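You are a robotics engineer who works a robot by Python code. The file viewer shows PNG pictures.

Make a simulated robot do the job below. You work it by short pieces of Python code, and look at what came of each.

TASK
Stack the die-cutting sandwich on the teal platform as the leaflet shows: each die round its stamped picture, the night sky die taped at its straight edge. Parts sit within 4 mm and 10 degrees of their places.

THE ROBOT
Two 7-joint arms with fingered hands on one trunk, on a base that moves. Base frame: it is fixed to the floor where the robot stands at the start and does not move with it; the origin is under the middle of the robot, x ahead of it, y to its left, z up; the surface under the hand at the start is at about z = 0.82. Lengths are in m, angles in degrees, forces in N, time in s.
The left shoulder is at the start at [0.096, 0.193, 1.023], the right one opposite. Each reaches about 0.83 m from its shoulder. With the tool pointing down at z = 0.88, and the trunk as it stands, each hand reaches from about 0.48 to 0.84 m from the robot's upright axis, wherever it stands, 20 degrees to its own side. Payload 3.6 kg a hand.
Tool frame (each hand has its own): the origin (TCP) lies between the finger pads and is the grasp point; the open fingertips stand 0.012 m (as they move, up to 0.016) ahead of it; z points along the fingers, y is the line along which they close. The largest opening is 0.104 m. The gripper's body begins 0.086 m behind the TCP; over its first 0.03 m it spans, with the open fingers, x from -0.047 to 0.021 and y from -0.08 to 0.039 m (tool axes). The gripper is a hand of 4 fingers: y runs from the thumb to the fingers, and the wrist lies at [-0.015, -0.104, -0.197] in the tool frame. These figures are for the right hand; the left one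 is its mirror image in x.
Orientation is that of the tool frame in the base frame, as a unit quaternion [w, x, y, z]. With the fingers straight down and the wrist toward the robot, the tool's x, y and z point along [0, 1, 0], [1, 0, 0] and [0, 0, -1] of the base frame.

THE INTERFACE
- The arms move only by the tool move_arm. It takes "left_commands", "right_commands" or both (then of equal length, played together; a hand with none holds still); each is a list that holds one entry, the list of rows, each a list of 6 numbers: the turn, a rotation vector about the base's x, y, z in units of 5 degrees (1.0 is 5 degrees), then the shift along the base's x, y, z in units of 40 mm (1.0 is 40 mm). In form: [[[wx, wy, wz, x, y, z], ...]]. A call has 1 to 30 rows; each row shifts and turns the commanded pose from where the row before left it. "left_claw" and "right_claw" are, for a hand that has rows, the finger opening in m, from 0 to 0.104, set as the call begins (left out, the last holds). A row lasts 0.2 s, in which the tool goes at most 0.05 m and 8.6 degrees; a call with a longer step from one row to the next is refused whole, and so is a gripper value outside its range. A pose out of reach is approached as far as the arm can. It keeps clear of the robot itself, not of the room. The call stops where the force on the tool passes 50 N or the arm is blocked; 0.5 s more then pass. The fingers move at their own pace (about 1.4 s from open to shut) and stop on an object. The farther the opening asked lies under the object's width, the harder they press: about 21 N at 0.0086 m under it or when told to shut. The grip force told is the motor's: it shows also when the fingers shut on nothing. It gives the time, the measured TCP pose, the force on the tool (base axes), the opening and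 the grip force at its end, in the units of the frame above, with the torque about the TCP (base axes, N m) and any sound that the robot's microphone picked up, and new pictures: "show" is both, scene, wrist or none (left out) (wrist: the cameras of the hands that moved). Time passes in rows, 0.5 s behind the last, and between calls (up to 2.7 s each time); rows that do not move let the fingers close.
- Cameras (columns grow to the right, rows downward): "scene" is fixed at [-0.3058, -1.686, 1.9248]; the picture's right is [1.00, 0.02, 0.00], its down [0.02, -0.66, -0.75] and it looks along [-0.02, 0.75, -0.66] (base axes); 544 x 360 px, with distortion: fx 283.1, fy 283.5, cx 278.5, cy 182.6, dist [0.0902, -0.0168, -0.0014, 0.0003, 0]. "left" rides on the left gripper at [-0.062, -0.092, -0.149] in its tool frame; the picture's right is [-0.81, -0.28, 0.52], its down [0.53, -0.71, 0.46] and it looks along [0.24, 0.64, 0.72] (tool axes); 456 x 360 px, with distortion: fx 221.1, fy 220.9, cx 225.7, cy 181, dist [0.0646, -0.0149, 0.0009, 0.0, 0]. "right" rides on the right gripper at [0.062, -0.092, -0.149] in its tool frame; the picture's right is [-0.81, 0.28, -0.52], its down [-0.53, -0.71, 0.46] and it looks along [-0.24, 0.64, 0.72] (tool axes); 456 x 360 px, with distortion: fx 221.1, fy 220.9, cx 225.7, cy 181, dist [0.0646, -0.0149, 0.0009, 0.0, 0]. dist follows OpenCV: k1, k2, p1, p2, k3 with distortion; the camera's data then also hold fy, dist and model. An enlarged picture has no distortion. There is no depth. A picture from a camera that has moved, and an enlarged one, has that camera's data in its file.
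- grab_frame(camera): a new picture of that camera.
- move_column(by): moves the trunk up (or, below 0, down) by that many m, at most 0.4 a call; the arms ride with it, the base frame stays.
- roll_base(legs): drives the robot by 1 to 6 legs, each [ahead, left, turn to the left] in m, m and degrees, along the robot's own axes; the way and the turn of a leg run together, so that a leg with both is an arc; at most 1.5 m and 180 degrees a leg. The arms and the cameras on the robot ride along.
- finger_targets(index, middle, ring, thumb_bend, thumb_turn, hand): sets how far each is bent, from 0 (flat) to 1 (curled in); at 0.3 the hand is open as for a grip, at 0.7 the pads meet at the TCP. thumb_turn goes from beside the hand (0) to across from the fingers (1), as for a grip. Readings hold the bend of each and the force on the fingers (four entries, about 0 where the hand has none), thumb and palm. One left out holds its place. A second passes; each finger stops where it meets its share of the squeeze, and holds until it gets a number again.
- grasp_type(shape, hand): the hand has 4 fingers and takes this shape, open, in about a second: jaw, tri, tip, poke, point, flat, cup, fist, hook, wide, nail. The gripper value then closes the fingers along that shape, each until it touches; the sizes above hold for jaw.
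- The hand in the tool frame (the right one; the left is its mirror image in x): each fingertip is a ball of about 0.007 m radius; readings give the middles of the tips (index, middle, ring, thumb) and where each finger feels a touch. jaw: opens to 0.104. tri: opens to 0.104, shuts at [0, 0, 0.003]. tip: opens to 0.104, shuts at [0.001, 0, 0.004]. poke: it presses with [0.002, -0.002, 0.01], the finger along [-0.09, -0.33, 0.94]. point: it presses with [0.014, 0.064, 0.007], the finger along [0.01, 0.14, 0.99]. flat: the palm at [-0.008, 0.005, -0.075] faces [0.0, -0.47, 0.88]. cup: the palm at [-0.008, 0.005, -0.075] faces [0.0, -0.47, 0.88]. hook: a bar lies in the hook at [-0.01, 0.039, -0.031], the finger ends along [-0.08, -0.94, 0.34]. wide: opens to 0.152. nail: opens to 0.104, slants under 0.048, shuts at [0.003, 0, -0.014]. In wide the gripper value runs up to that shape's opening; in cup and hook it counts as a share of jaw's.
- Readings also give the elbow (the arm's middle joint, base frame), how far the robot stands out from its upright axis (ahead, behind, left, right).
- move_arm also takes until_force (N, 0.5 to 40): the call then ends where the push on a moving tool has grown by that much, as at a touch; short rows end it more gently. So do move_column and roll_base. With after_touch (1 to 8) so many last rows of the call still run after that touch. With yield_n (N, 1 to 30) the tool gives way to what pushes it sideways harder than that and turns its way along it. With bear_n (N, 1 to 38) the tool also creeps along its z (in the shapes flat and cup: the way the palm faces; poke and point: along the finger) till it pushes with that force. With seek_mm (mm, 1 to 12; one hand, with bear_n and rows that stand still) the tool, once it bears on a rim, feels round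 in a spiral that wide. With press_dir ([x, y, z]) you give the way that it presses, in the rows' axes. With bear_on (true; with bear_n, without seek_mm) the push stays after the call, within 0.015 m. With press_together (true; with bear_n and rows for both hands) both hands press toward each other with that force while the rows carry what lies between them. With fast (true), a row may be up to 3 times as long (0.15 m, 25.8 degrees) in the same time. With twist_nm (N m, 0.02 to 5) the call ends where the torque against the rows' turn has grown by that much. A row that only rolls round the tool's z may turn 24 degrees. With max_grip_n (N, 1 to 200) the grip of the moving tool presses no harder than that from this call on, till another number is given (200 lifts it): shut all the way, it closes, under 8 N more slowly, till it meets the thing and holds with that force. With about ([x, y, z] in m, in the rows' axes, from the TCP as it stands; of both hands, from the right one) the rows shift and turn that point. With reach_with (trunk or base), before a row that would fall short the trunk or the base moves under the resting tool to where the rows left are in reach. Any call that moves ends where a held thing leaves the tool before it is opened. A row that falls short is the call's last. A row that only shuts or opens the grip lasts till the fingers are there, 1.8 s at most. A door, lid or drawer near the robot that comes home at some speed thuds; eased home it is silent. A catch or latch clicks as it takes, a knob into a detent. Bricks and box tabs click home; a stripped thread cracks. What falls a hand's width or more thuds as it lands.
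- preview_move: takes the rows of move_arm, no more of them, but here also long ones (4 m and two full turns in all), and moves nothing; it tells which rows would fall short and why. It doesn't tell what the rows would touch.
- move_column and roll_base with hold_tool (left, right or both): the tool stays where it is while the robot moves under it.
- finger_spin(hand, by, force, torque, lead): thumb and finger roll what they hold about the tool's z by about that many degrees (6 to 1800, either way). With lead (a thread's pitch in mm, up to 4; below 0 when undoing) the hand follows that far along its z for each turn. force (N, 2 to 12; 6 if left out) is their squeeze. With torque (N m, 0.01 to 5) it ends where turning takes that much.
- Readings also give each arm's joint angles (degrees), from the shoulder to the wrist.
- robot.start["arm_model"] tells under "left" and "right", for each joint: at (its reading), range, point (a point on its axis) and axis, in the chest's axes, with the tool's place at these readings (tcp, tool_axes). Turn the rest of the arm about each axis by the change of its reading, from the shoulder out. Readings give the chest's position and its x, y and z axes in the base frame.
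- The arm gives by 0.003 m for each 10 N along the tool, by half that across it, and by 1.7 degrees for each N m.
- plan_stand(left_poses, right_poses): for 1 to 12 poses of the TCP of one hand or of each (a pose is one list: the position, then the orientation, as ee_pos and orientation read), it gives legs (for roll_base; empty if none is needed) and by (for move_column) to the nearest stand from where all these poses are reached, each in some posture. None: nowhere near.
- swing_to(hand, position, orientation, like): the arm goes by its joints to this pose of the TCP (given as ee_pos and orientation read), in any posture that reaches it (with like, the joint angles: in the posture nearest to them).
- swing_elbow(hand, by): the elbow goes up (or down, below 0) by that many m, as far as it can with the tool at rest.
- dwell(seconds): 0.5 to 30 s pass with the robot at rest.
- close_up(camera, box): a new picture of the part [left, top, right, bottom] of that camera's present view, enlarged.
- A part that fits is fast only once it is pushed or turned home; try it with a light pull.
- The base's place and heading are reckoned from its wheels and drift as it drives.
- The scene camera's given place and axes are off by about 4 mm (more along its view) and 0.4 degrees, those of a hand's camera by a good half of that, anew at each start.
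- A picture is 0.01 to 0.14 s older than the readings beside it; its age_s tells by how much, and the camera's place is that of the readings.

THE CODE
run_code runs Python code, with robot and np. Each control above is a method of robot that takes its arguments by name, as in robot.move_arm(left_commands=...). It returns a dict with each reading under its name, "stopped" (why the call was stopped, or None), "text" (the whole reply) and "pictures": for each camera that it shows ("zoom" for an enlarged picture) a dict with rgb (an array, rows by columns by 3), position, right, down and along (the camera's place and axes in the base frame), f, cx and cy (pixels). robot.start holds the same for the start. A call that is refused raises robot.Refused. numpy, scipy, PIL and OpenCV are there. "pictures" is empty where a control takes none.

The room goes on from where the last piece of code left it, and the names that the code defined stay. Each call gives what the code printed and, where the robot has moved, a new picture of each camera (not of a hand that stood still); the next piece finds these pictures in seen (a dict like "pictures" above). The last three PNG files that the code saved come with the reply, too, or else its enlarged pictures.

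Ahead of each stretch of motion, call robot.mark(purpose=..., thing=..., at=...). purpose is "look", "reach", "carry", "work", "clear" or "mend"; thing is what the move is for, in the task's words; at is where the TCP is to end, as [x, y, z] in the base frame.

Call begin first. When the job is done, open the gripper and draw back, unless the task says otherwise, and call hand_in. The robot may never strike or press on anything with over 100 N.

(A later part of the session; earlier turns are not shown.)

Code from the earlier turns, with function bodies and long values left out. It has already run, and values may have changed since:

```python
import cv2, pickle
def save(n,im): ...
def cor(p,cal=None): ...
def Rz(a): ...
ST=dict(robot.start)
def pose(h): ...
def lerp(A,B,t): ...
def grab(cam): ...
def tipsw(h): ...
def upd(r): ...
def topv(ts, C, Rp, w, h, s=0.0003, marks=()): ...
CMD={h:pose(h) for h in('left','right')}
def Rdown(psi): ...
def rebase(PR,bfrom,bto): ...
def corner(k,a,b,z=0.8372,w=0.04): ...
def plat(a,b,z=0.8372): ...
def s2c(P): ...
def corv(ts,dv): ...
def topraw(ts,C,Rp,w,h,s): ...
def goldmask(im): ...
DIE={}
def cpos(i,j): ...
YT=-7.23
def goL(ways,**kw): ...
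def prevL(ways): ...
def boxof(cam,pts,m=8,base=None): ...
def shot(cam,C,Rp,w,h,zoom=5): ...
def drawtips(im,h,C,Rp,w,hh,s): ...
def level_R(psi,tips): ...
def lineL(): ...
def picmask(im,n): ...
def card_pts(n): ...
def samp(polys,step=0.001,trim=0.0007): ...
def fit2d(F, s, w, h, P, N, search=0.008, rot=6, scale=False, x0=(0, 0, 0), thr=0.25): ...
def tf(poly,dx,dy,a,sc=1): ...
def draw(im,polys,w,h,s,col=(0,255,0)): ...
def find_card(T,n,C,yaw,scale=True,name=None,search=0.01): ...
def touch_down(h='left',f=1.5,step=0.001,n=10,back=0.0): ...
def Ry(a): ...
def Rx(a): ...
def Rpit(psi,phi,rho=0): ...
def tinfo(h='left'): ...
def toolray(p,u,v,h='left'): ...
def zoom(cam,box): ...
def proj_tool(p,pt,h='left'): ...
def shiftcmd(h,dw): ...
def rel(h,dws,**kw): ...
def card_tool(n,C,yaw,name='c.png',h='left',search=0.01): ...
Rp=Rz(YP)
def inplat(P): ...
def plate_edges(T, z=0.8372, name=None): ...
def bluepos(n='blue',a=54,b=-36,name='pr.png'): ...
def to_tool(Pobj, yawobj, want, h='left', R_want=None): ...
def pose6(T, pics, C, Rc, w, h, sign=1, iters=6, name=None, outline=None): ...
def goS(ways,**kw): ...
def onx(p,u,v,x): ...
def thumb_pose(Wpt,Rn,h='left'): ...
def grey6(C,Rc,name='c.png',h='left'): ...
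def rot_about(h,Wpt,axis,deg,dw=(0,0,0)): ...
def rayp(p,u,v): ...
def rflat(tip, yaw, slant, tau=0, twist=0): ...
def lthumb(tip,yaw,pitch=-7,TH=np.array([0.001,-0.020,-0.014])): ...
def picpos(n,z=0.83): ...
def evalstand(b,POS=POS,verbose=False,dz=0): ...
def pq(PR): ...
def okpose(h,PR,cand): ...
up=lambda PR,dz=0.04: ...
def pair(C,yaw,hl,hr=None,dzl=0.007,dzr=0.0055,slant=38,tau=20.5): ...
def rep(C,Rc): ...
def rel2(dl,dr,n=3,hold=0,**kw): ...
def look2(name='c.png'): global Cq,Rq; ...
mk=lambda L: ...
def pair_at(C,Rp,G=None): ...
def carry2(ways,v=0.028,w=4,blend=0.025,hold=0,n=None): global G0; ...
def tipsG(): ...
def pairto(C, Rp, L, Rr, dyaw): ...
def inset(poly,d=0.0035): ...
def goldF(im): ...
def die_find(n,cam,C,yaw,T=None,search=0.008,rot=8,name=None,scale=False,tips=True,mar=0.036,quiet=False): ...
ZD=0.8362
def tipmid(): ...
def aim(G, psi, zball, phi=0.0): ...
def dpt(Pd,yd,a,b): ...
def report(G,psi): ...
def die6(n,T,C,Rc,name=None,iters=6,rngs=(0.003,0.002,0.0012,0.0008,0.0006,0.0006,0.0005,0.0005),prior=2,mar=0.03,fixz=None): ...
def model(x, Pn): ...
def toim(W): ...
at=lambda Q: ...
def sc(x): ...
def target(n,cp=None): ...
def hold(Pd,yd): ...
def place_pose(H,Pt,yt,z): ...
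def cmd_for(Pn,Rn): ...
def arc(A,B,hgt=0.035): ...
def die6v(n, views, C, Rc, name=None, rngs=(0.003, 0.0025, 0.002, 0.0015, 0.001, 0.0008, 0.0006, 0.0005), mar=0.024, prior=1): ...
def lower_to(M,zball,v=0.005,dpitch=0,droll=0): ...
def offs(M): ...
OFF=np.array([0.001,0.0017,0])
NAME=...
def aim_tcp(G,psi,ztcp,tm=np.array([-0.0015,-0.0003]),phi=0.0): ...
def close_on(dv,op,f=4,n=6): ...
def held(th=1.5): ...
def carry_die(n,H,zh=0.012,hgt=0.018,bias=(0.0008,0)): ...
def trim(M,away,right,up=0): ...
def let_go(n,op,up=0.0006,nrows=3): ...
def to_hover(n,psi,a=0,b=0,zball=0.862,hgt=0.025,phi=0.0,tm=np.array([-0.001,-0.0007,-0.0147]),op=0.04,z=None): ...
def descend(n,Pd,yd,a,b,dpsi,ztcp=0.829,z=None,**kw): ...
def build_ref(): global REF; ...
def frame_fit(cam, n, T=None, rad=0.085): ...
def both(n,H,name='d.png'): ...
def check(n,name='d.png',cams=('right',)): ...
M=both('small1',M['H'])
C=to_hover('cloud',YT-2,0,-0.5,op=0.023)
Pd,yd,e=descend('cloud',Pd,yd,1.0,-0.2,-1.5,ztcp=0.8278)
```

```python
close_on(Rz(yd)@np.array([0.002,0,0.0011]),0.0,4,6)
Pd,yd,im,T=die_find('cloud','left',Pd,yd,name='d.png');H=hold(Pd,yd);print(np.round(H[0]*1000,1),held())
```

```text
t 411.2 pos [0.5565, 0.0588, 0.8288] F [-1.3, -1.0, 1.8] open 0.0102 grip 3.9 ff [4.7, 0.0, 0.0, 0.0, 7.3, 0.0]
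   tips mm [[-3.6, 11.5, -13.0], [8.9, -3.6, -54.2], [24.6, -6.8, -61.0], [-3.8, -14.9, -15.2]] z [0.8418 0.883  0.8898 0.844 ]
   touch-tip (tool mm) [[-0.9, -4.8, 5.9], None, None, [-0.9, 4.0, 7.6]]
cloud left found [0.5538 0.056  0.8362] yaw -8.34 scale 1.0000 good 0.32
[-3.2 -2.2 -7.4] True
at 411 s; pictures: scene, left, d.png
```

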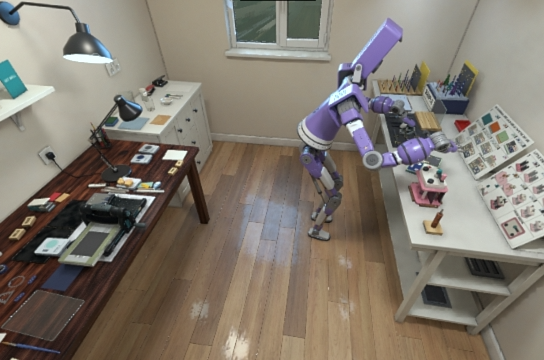

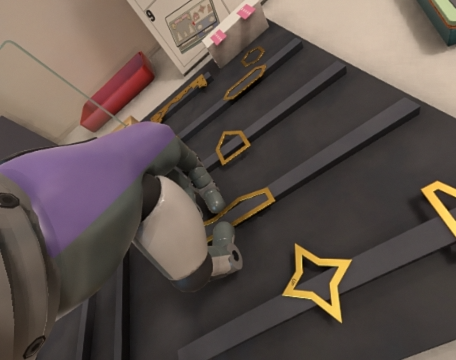

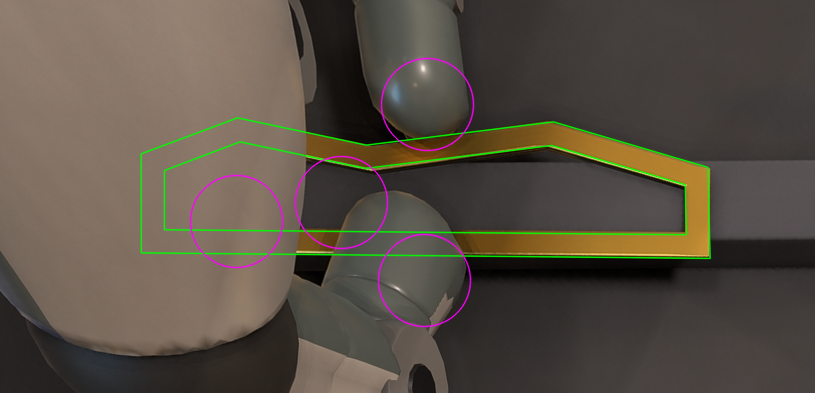

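```python
H=(H[0]+[0,0,0.0005],H[1])
carry_die('cloud',H,zh=0.013)
M=both('cloud',H)
```

```text
left rows 11 err mm [ 1.4  1.4 -0.1] deg [ 0.08  0.05 -0.29]
t 414.8 pos [0.5563, -0.2012, 0.8437] F [0.3, 0.9, 0.1] open 0.0101 grip 4.5 ff [4.4, 0.0, 0.0, 0.0, 8.0, 0.1]
   tips mm [[-3.2, 10.0, -13.0], [8.7, -2.3, -56.4], [24.9, -5.8, -63.1], [-3.8, -14.9, -15.2]] z [0.8567 0.9001 0.9068 0.8589]
   touch-tip (tool mm) [[-1.6, -2.9, 6.3], None, None, [0.2, 3.5, 6.9]]
left frame [ 1.8 -0.1  0. ] 0.0 0.39
right frame [0.5 1.7 0. ] -0.15 0.51
pose [ 0.555  -0.2047  0.8514] ypr [-32.7   2.4  -1.9] good [0.56, 0.72]
die - picture: away 1.6 right -1.5 up 13.7 mm; yaw -0.8 pitch 2.4 roll -1.9; underside over card 11.5..14.9; in tool [-3.7  0.8 -7.7]
at 415 s; pictures: scene, left, d.png
```

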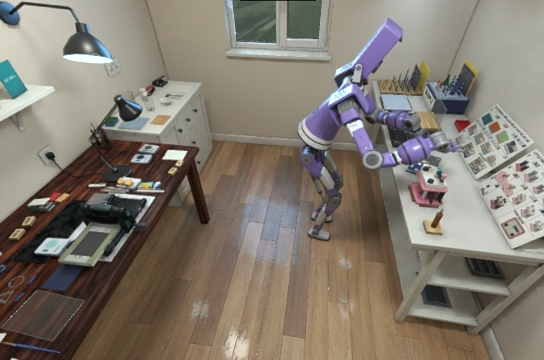

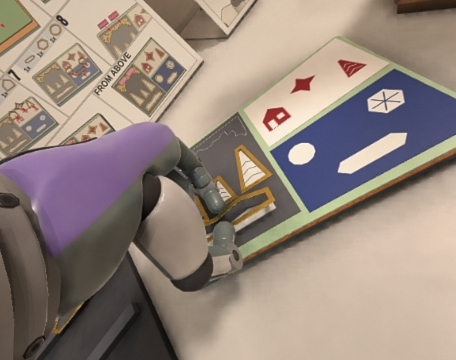

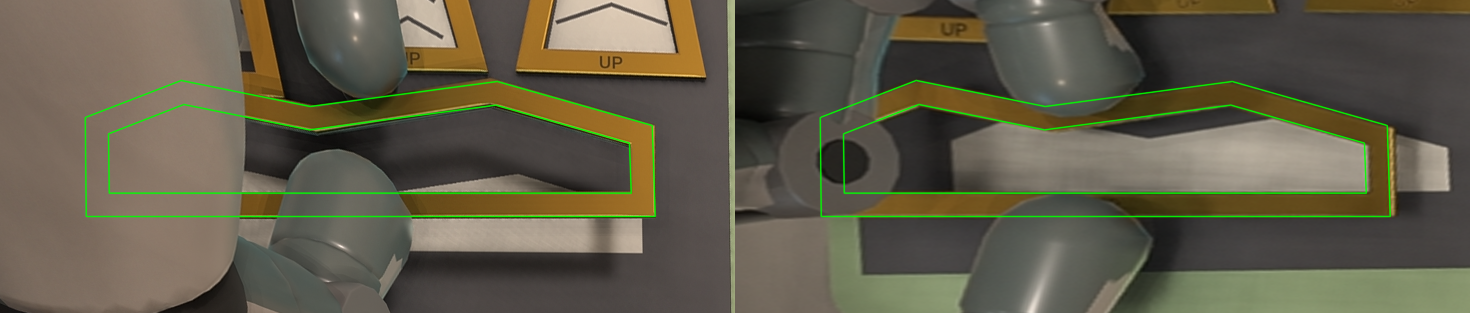

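```python
M['Pt']=M['Pt']+Rz(M['yt'])@[-0.0006,0,0]
lower_to(M,0.8377+0.0095);e=offs(M)
M=both('cloud',M['H'])
```

```text
left rows 4 err mm [0.3 0.3 0.9] deg [-0.13  0.19 -0.04]
die - picture now: away -0.4 right 1.5 up 5.3; balls over card 10.5 12.8 [0.2, 0.5, 0.2] [4.4, 0.0, 0.0, 0.1, 7.9, 0.0]
left frame [ 1.6 -0.7  0. ] -0.33 0.42
right frame [0.3 1.6 0. ] 0.12 0.45
pose [ 0.5512 -0.205   0.8419] ypr [-31.6   1.4  -2. ] good [0.55, 0.73]
die - picture: away -1.2 right 0.2 up 4.2 mm; yaw 0.3 pitch 1.4 roll -2.0; underside over card 2.0..5.3; in tool [-3.   0.4 -6.7]
at 416 s; pictures: scene, left, d.png
```

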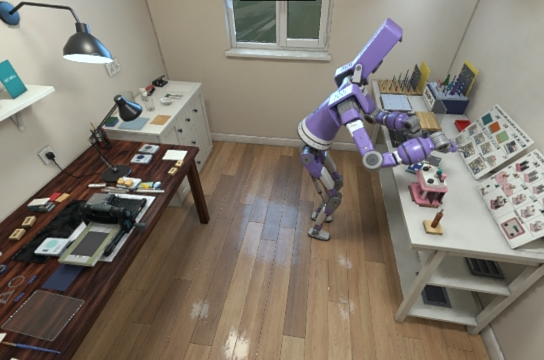

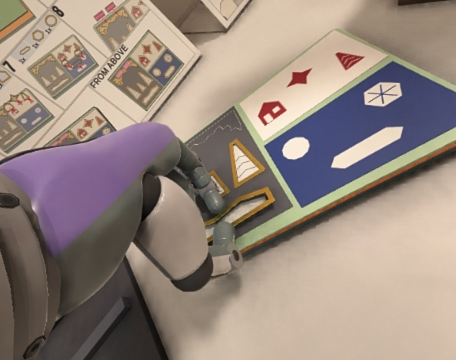

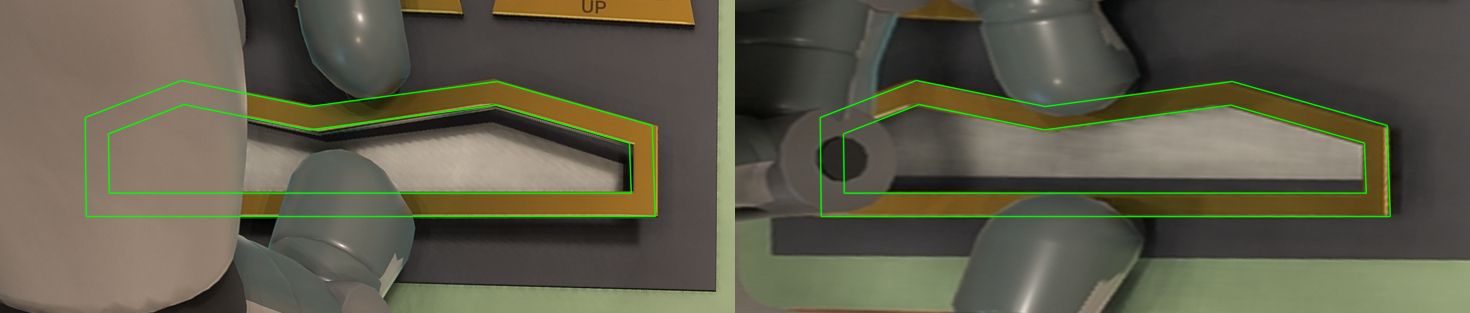

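```python
def let_go(n,op,dv=(0,0,0),nrows=3):
    robot.mark(purpose="clear",thing=NAME[n],at=np.round(pose('left')[0]+[0,0,0.02],3).tolist())
    r=rel('left',[Rp@np.array([dv[0],-dv[1],dv[2]])/1000]+[[0,0,0]]*(nrows-1),left_claw=op);tinfo()
let_go('cloud',0.019,(0.7,0,0))
check('cloud',cams=('left','right'))
```

```text
t 417.3 pos [0.5526, -0.2021, 0.8352] F [0.2, -1.0, 0.6] open 0.0198 grip 0.1 ff [0.0, 0.1, 0.0, 0.0, 4.7, 0.0]
   tips mm [[-3.4, 16.8, -13.2], [8.7, -2.3, -56.4], [24.9, -5.8, -63.1], [-2.4, -20.1, -14.9]] z [0.8484 0.8915 0.8982 0.8501]
   touch-tip (tool mm) [None, None, None, [-0.5, 4.0, 6.7]]
cloud left lies: away -3.3 right -1.1 yaw 2.7 (frame fit 0.40)
cloud right lies: away -6.5 right -5.1 yaw 0.2 (frame fit 0.46)
at 417 s; pictures: scene, left, d.png
```

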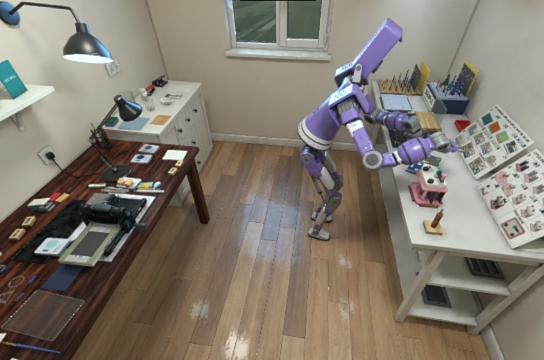

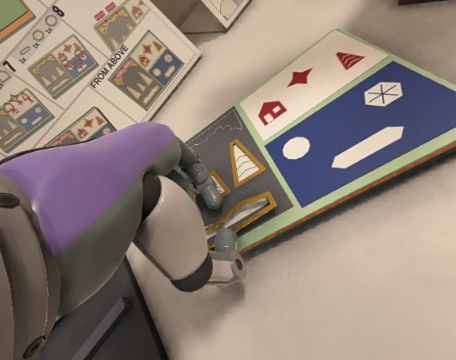

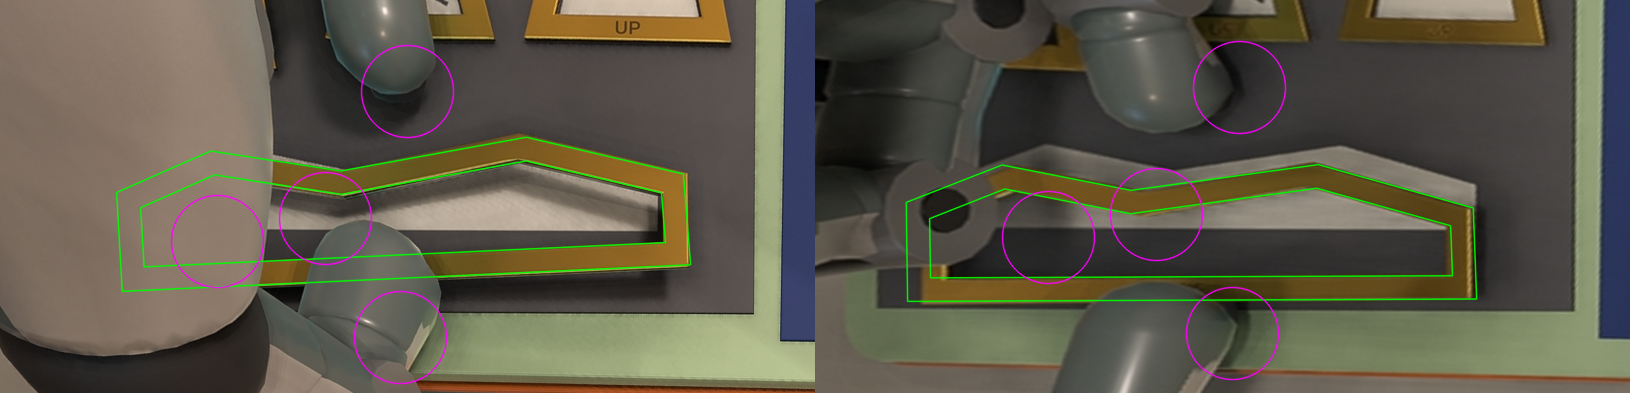

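```python
Hs=(M['H'][0]+[0,-0.0045,0],M['H'][1])
M=both('cloud',Hs)
z=zoom('right',boxof('right',[M['C']+np.array([a,b,c]) for a in(-.03,.03) for b in(-.03,.03) for c in(-.005,.02)],2));save('z.png',cv2.resize(z['rgb'],None,fx=2,fy=2,interpolation=cv2.INTER_CUBIC))
print(ST['left_finger bends'] if 'left_finger bends' in ST else [k for k in ST if k.startswith('left')])
```

```text
left frame [ 1.1 -0.9  0. ] -0.07 0.39
right frame [0.5 1.6 0. ] -0.09 0.46
pose [ 0.5464 -0.2021  0.8433] ypr [-31.3   2.1  -3.2] good [0.6, 0.83]
die - picture: away -6.3 right 0.0 up 5.6 mm; yaw 0.6 pitch 2.1 roll -3.2; underside over card 2.3..7.7; in tool [-3.3 -5.3 -8. ]
['left_ee_pos', 'left_orientation', 'left_contact_force', 'left_wrist_torque', 'left_opening', 'left_finger_force', 'left_shape', 'left_bend', 'left_finger forces', 'left_fingertips', 'left_joint angles', 'left_elbow', "left joints allow a turn about the tool's z of", 'left_mean force', 'left_touch']
at 417 s; pictures: d.png, z.png
```

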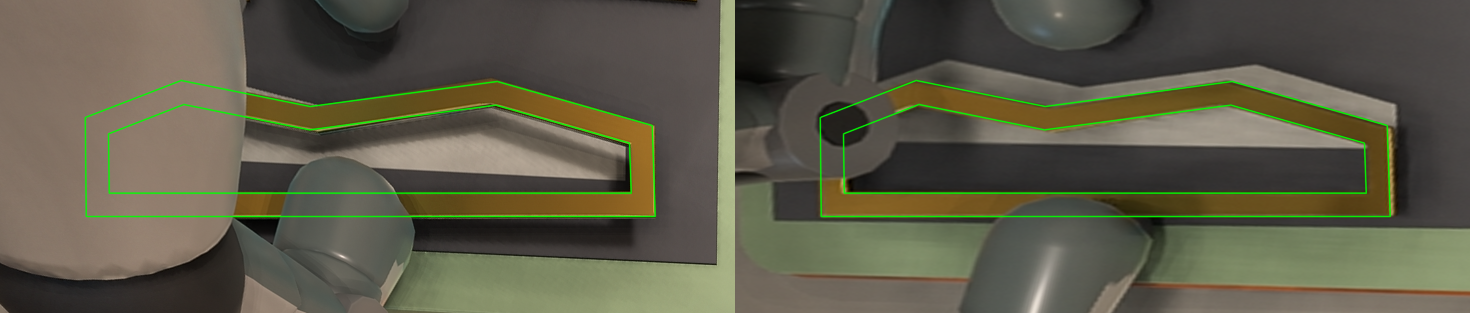

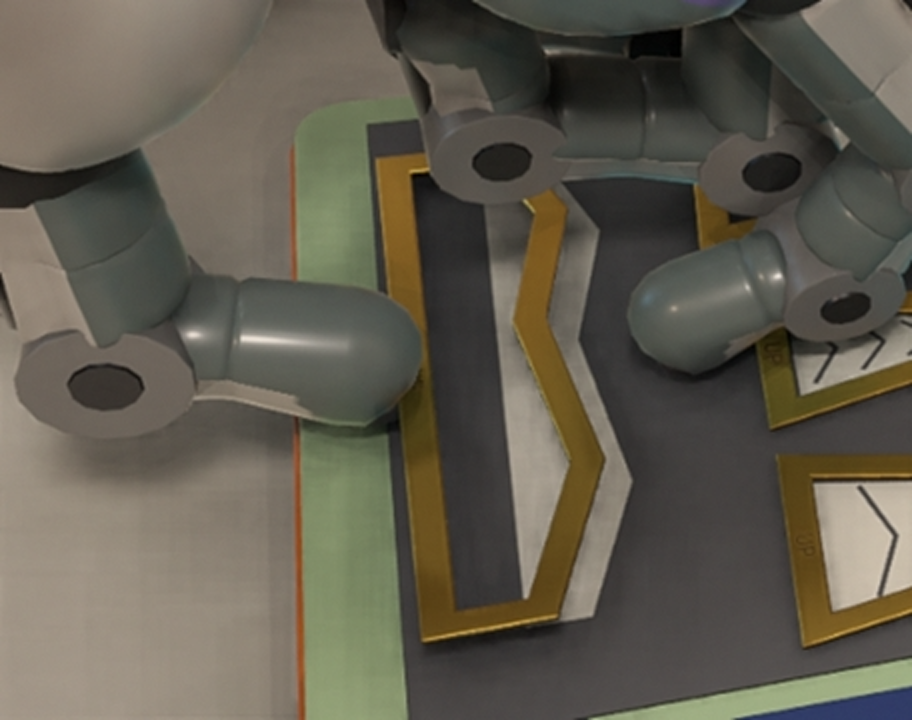

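```python
robot.mark(purpose="mend",thing="cloud die",at=np.round(pose('left')[0]+Rp@[0.005,0,0.0008],3).tolist())
dv=Rp@np.array([0.0048,0,0.0008])
r=rel('left',[dv*[0.5,0.5,1],dv*[0.5,0.5,0]]);tinfo()
r=upd(robot.dwell(seconds=2));tinfo()
M=both('cloud',M['H'])
```

```text
t 418.2 pos [0.5548, -0.2059, 0.8364] F [-0.5, -0.6, 0.1] open 0.0195 grip 0.2 ff [0.0, 0.0, 0.1, 0.1, 0.0, 0.0]
   tips mm [[-2.7, 16.7, -13.0], [8.2, -4.0, -52.0], [25.2, -5.8, -59.9], [-3.7, -19.2, -15.7]] z [0.8494 0.8884 0.8962 0.8522]
   touch-tip (tool mm) [None, None, None, None]
t 420.2 pos [0.5548, -0.2059, 0.8364] F [-0.1, 0.4, 0.0] open 0.0189 grip 0.0 ff [0.0, 0.0, 0.0, 0.0, 0.0, 0.0]
   tips mm [[-2.7, 16.7, -13.0], [9.1, -4.0, -46.5], [24.7, -6.4, -56.1], [-3.2, -18.2, -13.9]] z [0.8494 0.8828 0.8924 0.8503]
   touch-tip (tool mm) [None, None, None, None]
left frame [ 1.1 -0.5  0. ] 0.01 0.38
right frame [0.3 1.4 0. ] 0.04 0.49
pose [ 0.5503 -0.2045  0.8386] ypr [-30.    1.4   0.1] good [0.56, 0.74]
die - picture: away -1.6 right 0.4 up 0.9 mm; yaw 1.8 pitch 1.4 roll 0.1; underside over card -0.0..0.6; in tool [-1.2 -4.5 -2.2]
at 420 s; pictures: scene, d.png
```

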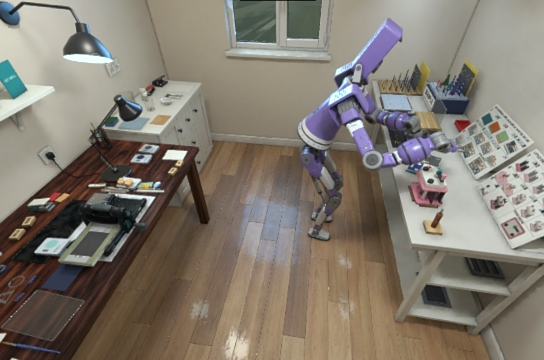

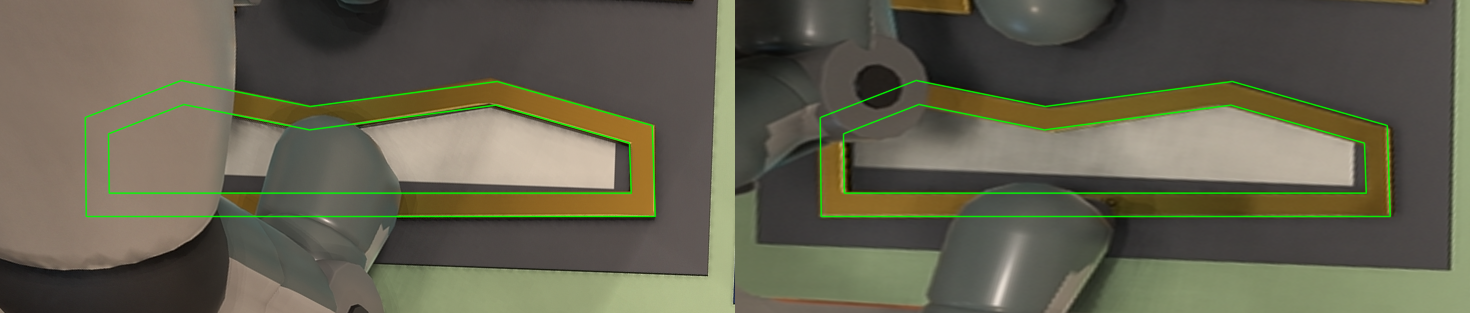

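```python
Cs=np.r_[DIE['sky']['C'][:2],ZD]+OFF
print(prevL([(CMD['left'][0]+[0,0,0.04],CMD['left'][1]),(np.r_[dpt(Cs,YT,5,3)[:2],0.85],Rpit(YT,0)),(np.r_[dpt(Cs,YT,5,3)[:2],0.826],Rpit(YT,0))])['text'][:200])
robot.mark(purpose="clear",thing="cloud die",at=np.round(pose('left')[0]+[0,0,0.02],3).tolist())
C=to_hover('sky',YT,5,2.5,op=0.022,hgt=0.03)
Pd,yd,im,T=die_find('sky','left',C,YT,name='d.png');tinfo()
check('cloud',name='c.png')
```

```text
every row is in reach
every row is in reach
left fingertips at the last pose, as now bent (base frame): [[0.782, 0.026, 0.839], [0.763, 0.04, 0.873], [0.762, 0.057, 0.882], [0.747, 0.03, 0.841]]
left rows 12 err mm [-1.6  2.5  0.6] deg [-0.23  0.26 -0.15]
sky left found [0.7632 0.0349 0.8362] yaw -7.52 scale 1.0000 good 0.62
t 423.6 pos [0.7645, 0.0343, 0.8479] F [-0.2, 0.7, 0.4] open 0.0221 grip 0.1 ff [0.0, 0.1, 0.0, 0.0, 0.1, 0.1]
   tips mm [[-3.7, 18.2, -14.4], [9.1, -4.0, -46.5], [24.7, -6.4, -56.1], [-3.2, -18.2, -13.9]] z [0.8622 0.8944 0.9039 0.8619]
   touch-tip (tool mm) [None, None, None, None]
cloud right lies: away -1.7 right -0.1 yaw 1.8 (frame fit 0.52)
at 424 s; pictures: scene, left, d.png, c.png
```

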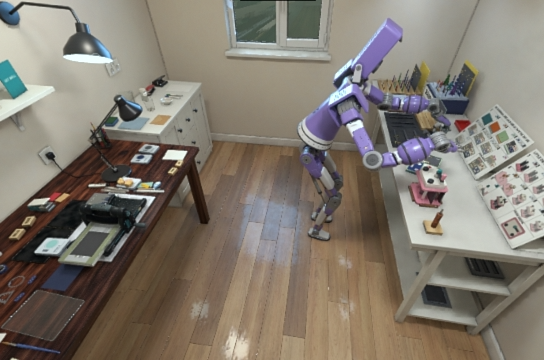

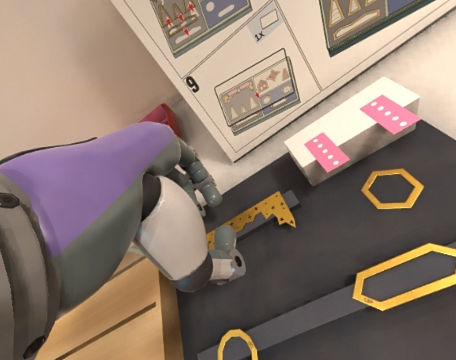

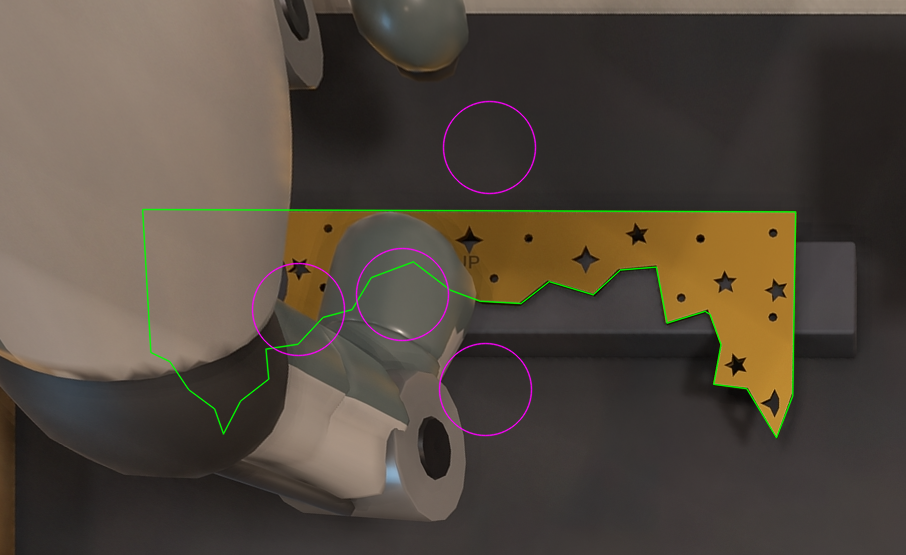

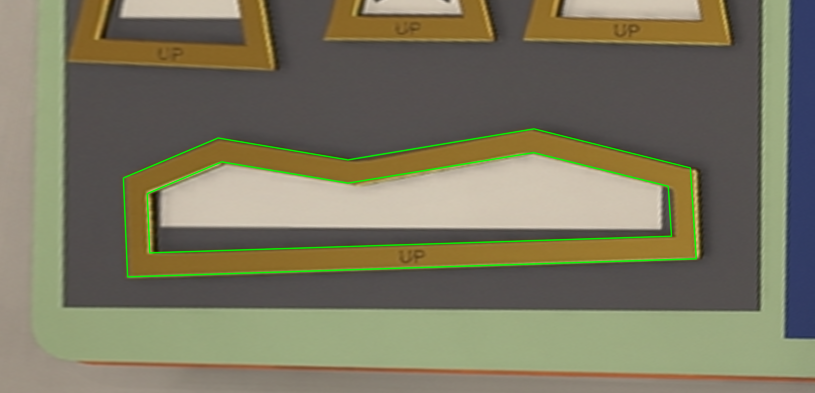

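```python
G=dpt(Pd,yd,5.5,2.9)
r=goS([aim_tcp(G,yd-2,0.8338,tm=np.array([-0.003,-0.0008]),phi=2)],v=0.006,hold=1,left_claw=0.015)
def rel_balls(n,Pd,yd):
    t=tipsw('left');q=(t[[0,3]]-Pd)@Rz(yd)*1000
    print('index at right %.1f away %.1f z %.4f; thumb right %.1f away %.1f z %.4f'%(-q[0,1],q[0,0],t[0,2],-q[1,1],q[1,0],t[3,2]));return q
Pd,yd,im,T=die_find('sky','left',Pd,yd,name='d.png');q=rel_balls('sky',Pd,yd);tinfo()
```

```text
left rows 5 err mm [-0.6  0.5  1.8] deg [-0.07  0.21 -0.28]
sky left found [0.7641 0.0349 0.8362] yaw -7.41 scale 1.0000 good 0.55
index at right 8.2 away 19.2 z 0.8487; thumb right 6.1 away -10.0 z 0.8507
t 425.0 pos [0.7673, 0.03, 0.835] F [0.1, 0.8, -0.6] open 0.0158 grip 0.0 ff [0.0, 0.0, 0.0, 0.0, 0.0, 0.0]
   tips mm [[-3.1, 15.1, -14.2], [9.7, -3.6, -47.6], [24.7, -6.4, -56.1], [-2.1, -14.2, -15.2]] z [0.8487 0.8827 0.8914 0.8507]
   touch-tip (tool mm) [None, None, None, None]
at 425 s; pictures: scene, left, d.png
```

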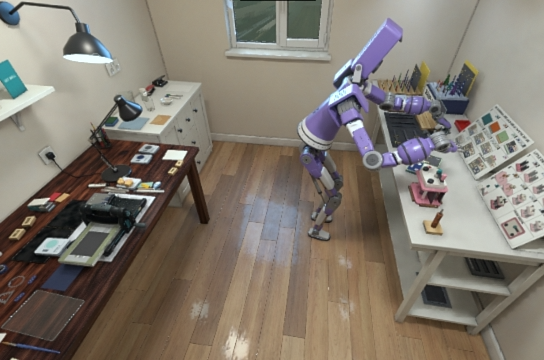

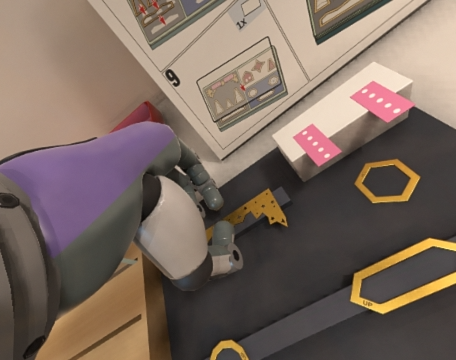

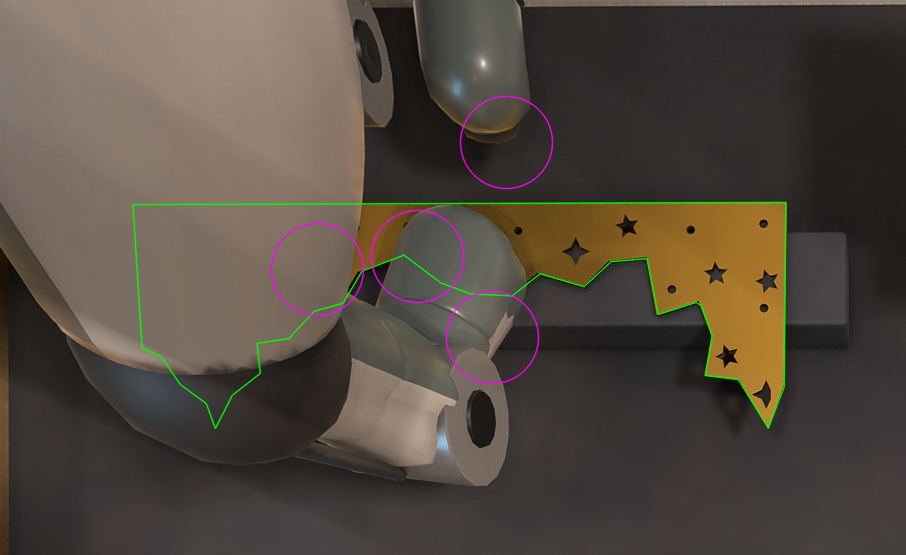

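```python
def sil(c,rad,o,C,Rr):
    v=c-o;L=np.linalg.norm(v);v/=L;a=np.cross(v,[0,0,1.]);a/=np.linalg.norm(a);b=np.cross(v,a);th=np.linspace(0,2*np.pi,60)
    al=np.arcsin(rad/L);d=v*np.cos(al)+np.sin(al)*(np.outer(np.cos(th),a)+np.outer(np.sin(th),b))
    k=((C-o)@Rr[:,2])/(d@Rr[:,2]);Q=(o+d*k[:,None]-C)@Rr;return np.c_[-Q[:,1],Q[:,0]]
def tipview(T,C,yaw,w=0.05,h=0.06,name='t.png',polys=()):
    s=0.00007;Rr=Rz(yaw);im=topv(T,C,Rr,w,h,s);im=np.uint8(np.clip(im*1.6,0,255));o=cor(T[0])['position'];t=tipsw('left')
    draw(im,[sil(t[0],0.0072,o,C,Rr),sil(t[3],0.0086,o,C,Rr)],w,h,s,(255,0,255));draw(im,polys,w,h,s)
    if name: save(name,im)
    return im
tipview(T,Pd,yd,0.05,0.07,polys=[DIE['sky']['poly']]);
```

```text
at 425 s; pictures: t.png
```

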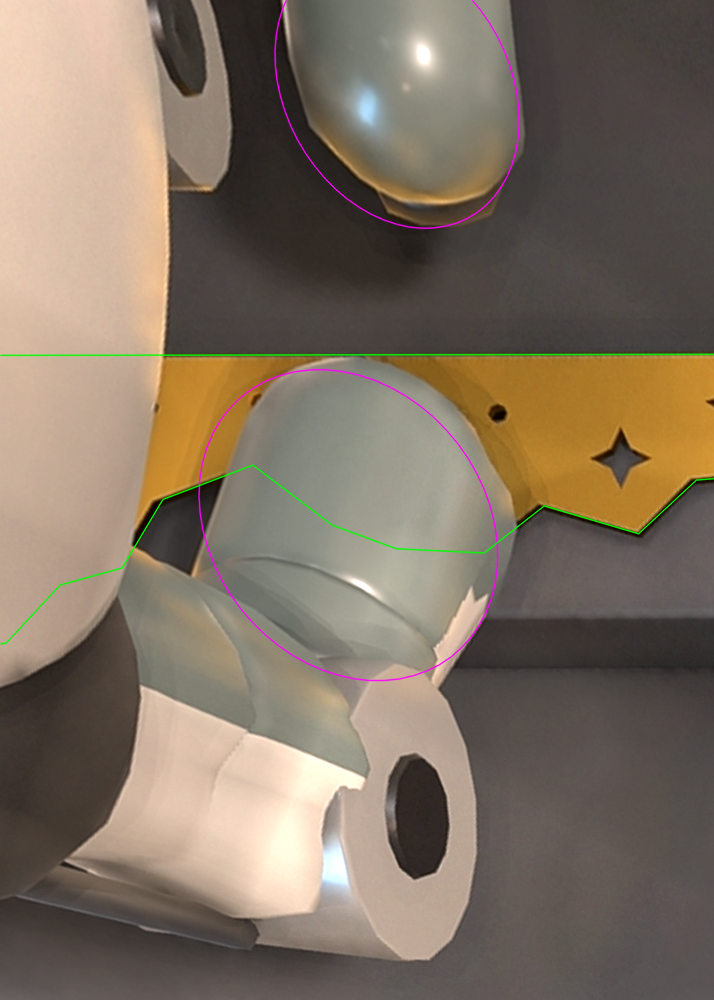

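```python
dv=Rz(yd)@np.array([-0.0027,0.0016,-0.0028])
r=rel('left',[dv/2,dv/2,[0,0,0]])
Pd,yd,im,T=die_find('sky','left',Pd,yd,name=None);q=rel_balls('sky',Pd,yd)
tipview(T,Pd,yd,0.05,0.07,polys=[DIE['sky']['poly']]);
```

```text
sky left found [0.7639 0.0361 0.8362] yaw -7.39 scale 1.0000 good 0.57
index at right 7.5 away 14.5 z 0.8449; thumb right 5.8 away -16.6 z 0.8467
at 426 s; pictures: scene, left, t.png
```

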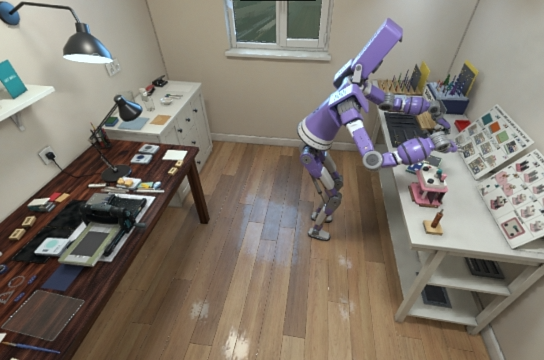

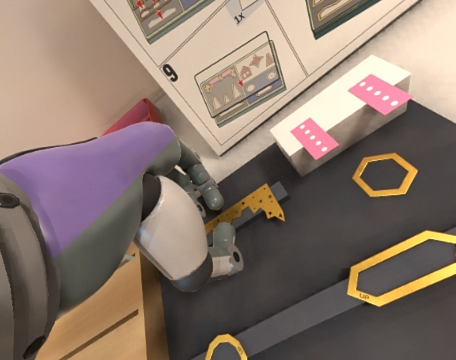

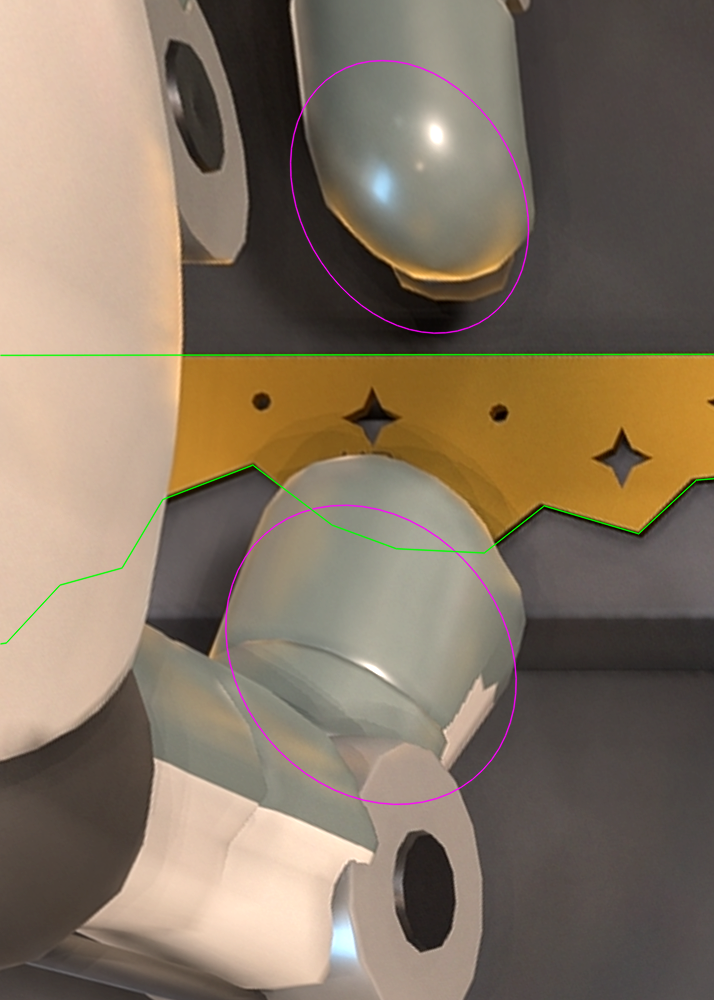

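```python
dv=Rz(yd)@np.array([0.0011,0.0005,-0.0005])
rows=[[0,0,0]+list(dv/0.04)]+[[0,0,0,0,0,-0.0008/0.04]]*5
r=upd(robot.move_arm(left_commands=[rows],until_force=1.5));print(r['stopped'],[l for l in r['text'].split('\n') if 'touch' in l][:2])
CMD['left']=(pose('left')[0],CMD['left'][1]);tinfo()
Pd,yd,im,T=die_find('sky','left',Pd,yd,name=None);q=rel_balls('sky',Pd,yd)
tipview(T,Pd,yd,0.05,0.07,polys=[DIE['sky']['poly']]);
```

```text
stopped in row 6 (left hand): the force on the tool changed by as much as was asked; the commanded pose now lies on the row's line, as far along as the tool got ['left_touch: [-, -, -, [0.001, -0.0098, -0.0064]]']
t 427.7 pos [0.7671, 0.0313, 0.8284] F [-0.5, -1.1, 1.1] open 0.0153 grip 0.1 ff [0.0, 0.0, 0.1, 0.0, 0.8, 0.0]
   tips mm [[-3.1, 15.1, -14.2], [8.0, -4.0, -47.2], [24.4, -7.2, -54.9], [-2.7, -16.1, -15.0]] z [0.8421 0.8757 0.8836 0.8439]
   touch-tip (tool mm) [None, None, None, [3.7, 6.3, 8.6]]
sky left found [0.7632 0.0359 0.8362] yaw -7.26 scale 1.0000 good 0.57
index at right 7.9 away 19.9 z 0.8421; thumb right 6.2 away -11.2 z 0.8439
at 428 s; pictures: scene, t.png
```

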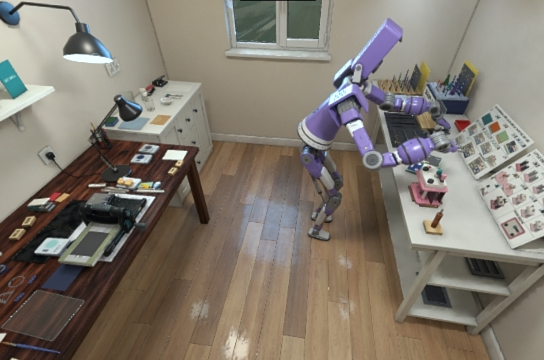

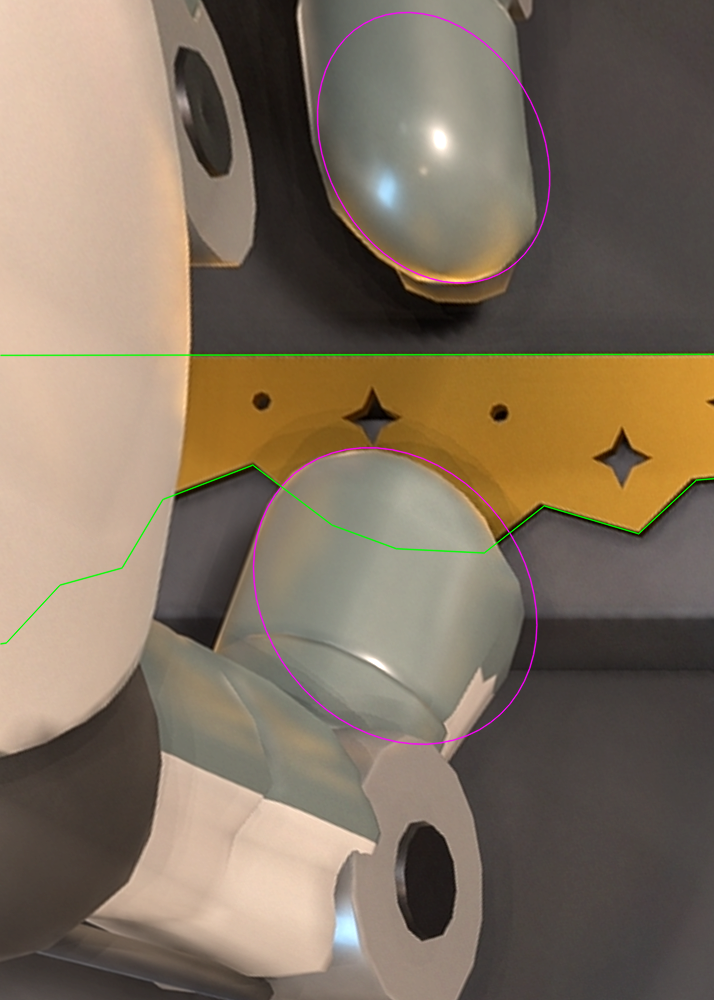

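```python
r=upd(robot.move_arm(left_commands=[[[0]*6]*6],left_claw=0.0,max_grip_n=4,bear_n=2));print(r['stopped'])
CMD['left']=(pose('left')[0],CMD['left'][1]);tinfo()
Pd,yd,im,T=die_find('sky','left',Pd,yd,name=None);q=rel_balls('sky',Pd,yd)
tipview(T,Pd,yd,0.05,0.07,polys=[DIE['sky']['poly']]);H=hold(Pd,yd);print(np.round(H[0]*1000,1))
```

```text
None
t 429.4 pos [0.7671, 0.0316, 0.8283] F [-0.8, 0.6, 2.7] open 0.008 grip 4.4 ff [3.5, 0.0, 0.0, 0.0, 4.6, 0.1]
   tips mm [[-3.2, 10.2, -13.5], [9.6, -4.1, -54.6], [24.7, -5.4, -62.2], [-3.1, -13.0, -15.1]] z [0.8414 0.883  0.8907 0.8438]
   touch-tip (tool mm) [[2.0, -6.2, 5.6], None, None, [2.7, 4.3, 6.8]]
sky left found [0.7636 0.0353 0.8362] yaw -5.95 scale 1.0000 good 0.57
index at right 7.2 away 14.3 z 0.8414; thumb right 5.7 away -8.7 z 0.8438
[ 3.1 -4.4 -7.7]
at 429 s; pictures: scene, left, t.png
```

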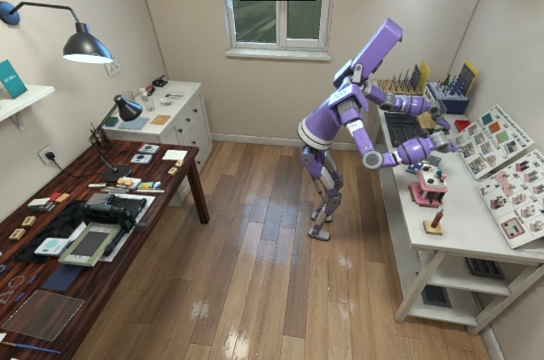

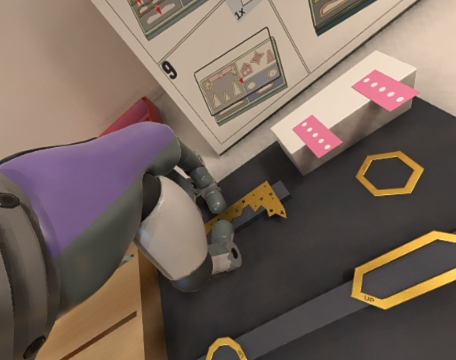

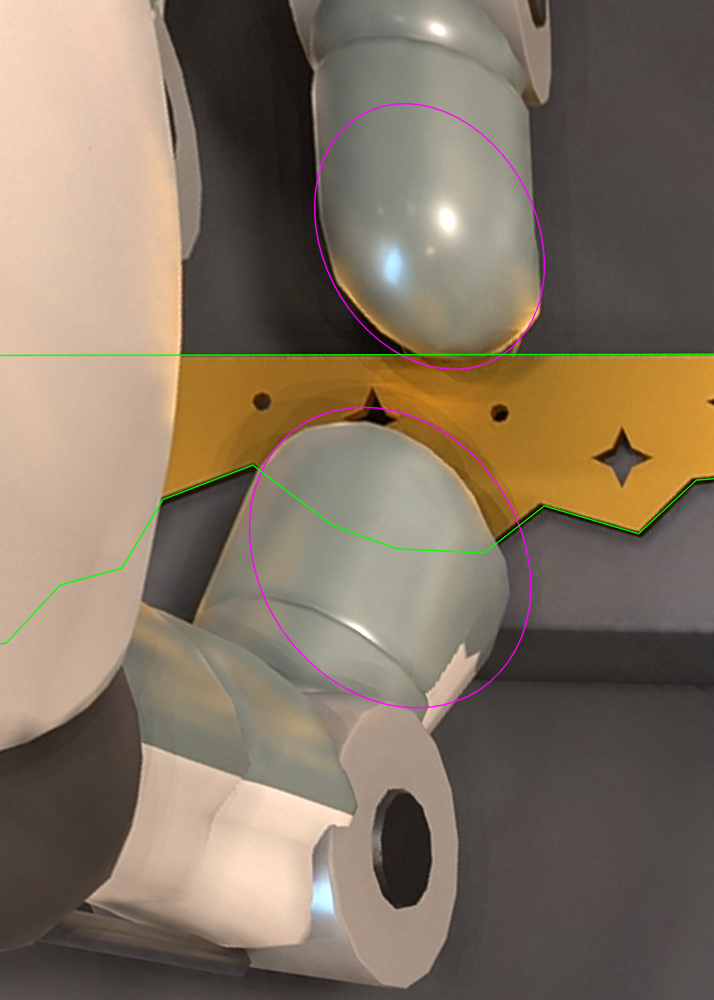

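```python
robot.mark(purpose="carry",thing="night sky die",at=np.round(target('sky')[0]-[0,0,0.004],3).tolist())
r=rel('left',[[0,0,0.0025],[0,0,0.003]]);tinfo()
P,R=pose('left');C1=P+R@H[0];T=shot('left',C1,Rz(yd),0.13,0.08,zoom=6)
C6,R6=die6v('sky',[(T,np.zeros(3))],C1,Rz(yd),name='d.png',prior=4);print(np.round((C6-P)@R*1000,1))
pl=grab('left');save('l.png',cv2.resize(zoom('left',[170,150,320,290])['rgb'],None,fx=2,fy=2))
```

```text
t 430.1 pos [0.7671, 0.033, 0.8325] F [0.1, 0.3, -0.4] open 0.0074 grip 4.3 ff [2.7, 0.0, 0.0, 0.1, 2.8, 0.0]
   tips mm [[-3.2, 10.2, -13.5], [9.6, -4.1, -54.6], [24.7, -5.4, -62.2], [-3.1, -13.0, -15.1]] z [0.8456 0.8873 0.895  0.848 ]
   touch-tip (tool mm) [[3.9, -4.4, 5.5], None, None, [2.3, 5.7, 7.1]]
pose [0.7625 0.0358 0.8412] ypr [-6.6  2.1  0.9] good [0.56]
[ 2.1 -5.3 -8.5]
at 430 s; pictures: scene, left, d.png, l.png
```

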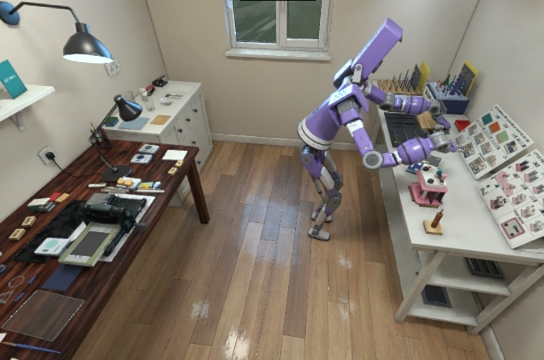

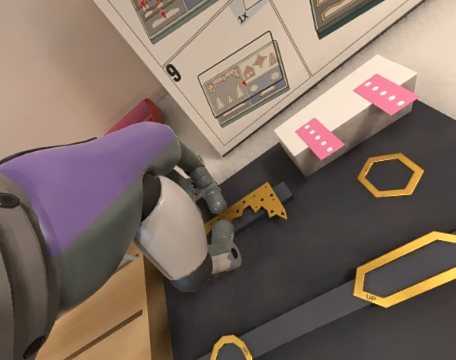

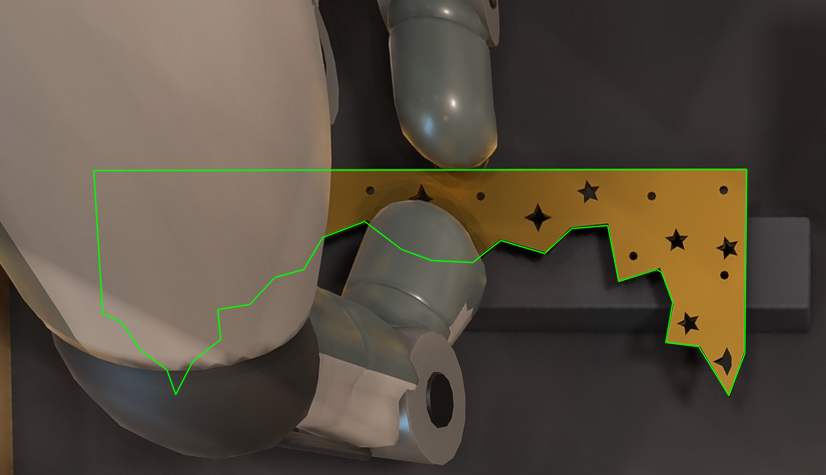

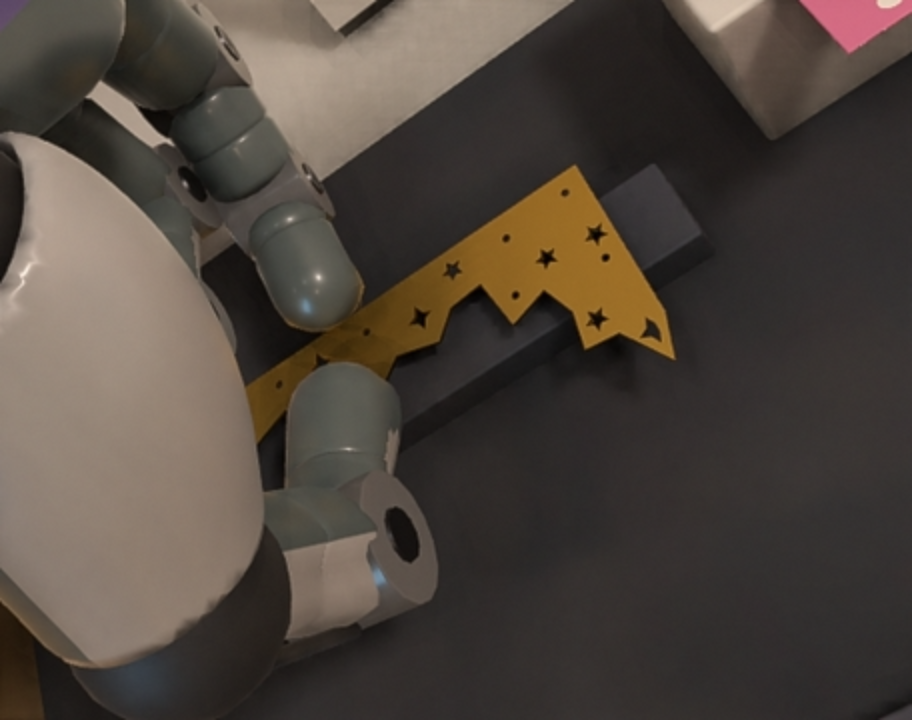

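```python
H=((C6-P)@R+[0.0005,0.0005,0.0005],R.T@Rz(-6.4))
Pt,yt=target('sky');W=place_pose(H,Pt,yt,0.8377+0.013)
A=CMD['left'];m=lerp(A,W,0.5)
ways=[(np.r_[A[0][0]-0.015,A[0][1],0.857],A[1]),(np.array([0.68,-0.03,0.857]),lerp(A,W,0.3)[1]),(np.r_[W[0][:2]+[0.003,0.02],0.857],W[1]),W]
r=goS(ways,v=0.025,blend=0.02,max_grip_n=5);tinfo()
M=both('sky',H)
```

```text
left rows 17 err mm [-0.3  0.3 -1.5] deg [0.11 0.13 0.1 ]
t 433.9 pos [0.6439, -0.2639, 0.841] F [0.0, 0.8, 0.6] open 0.0068 grip 5.1 ff [4.7, 0.0, 0.0, 0.1, 4.4, 0.0]
   tips mm [[-3.2, 10.2, -13.5], [9.3, -3.0, -57.0], [25.3, -5.1, -63.9], [-3.1, -13.0, -15.1]] z [0.8541 0.8981 0.9052 0.8566]
   touch-tip (tool mm) [[2.5, -5.2, 6.6], None, None, [2.3, 5.1, 6.9]]
left frame [ 1.5 -1.2  0. ] -0.34 0.63
right frame [1.  1.1 0. ] -0.63 0.47
pose [ 0.6416 -0.2605  0.849 ] ypr [-30.2   2.6   3.3] good [0.56, 0.68]
die - picture: away -1.3 right -0.2 up 11.3 mm; yaw 2.2 pitch 2.6 roll 3.3; underside over card 7.4..13.9; in tool [ 1.5 -4.1 -7.9]
at 434 s; pictures: scene, left, d.png
```

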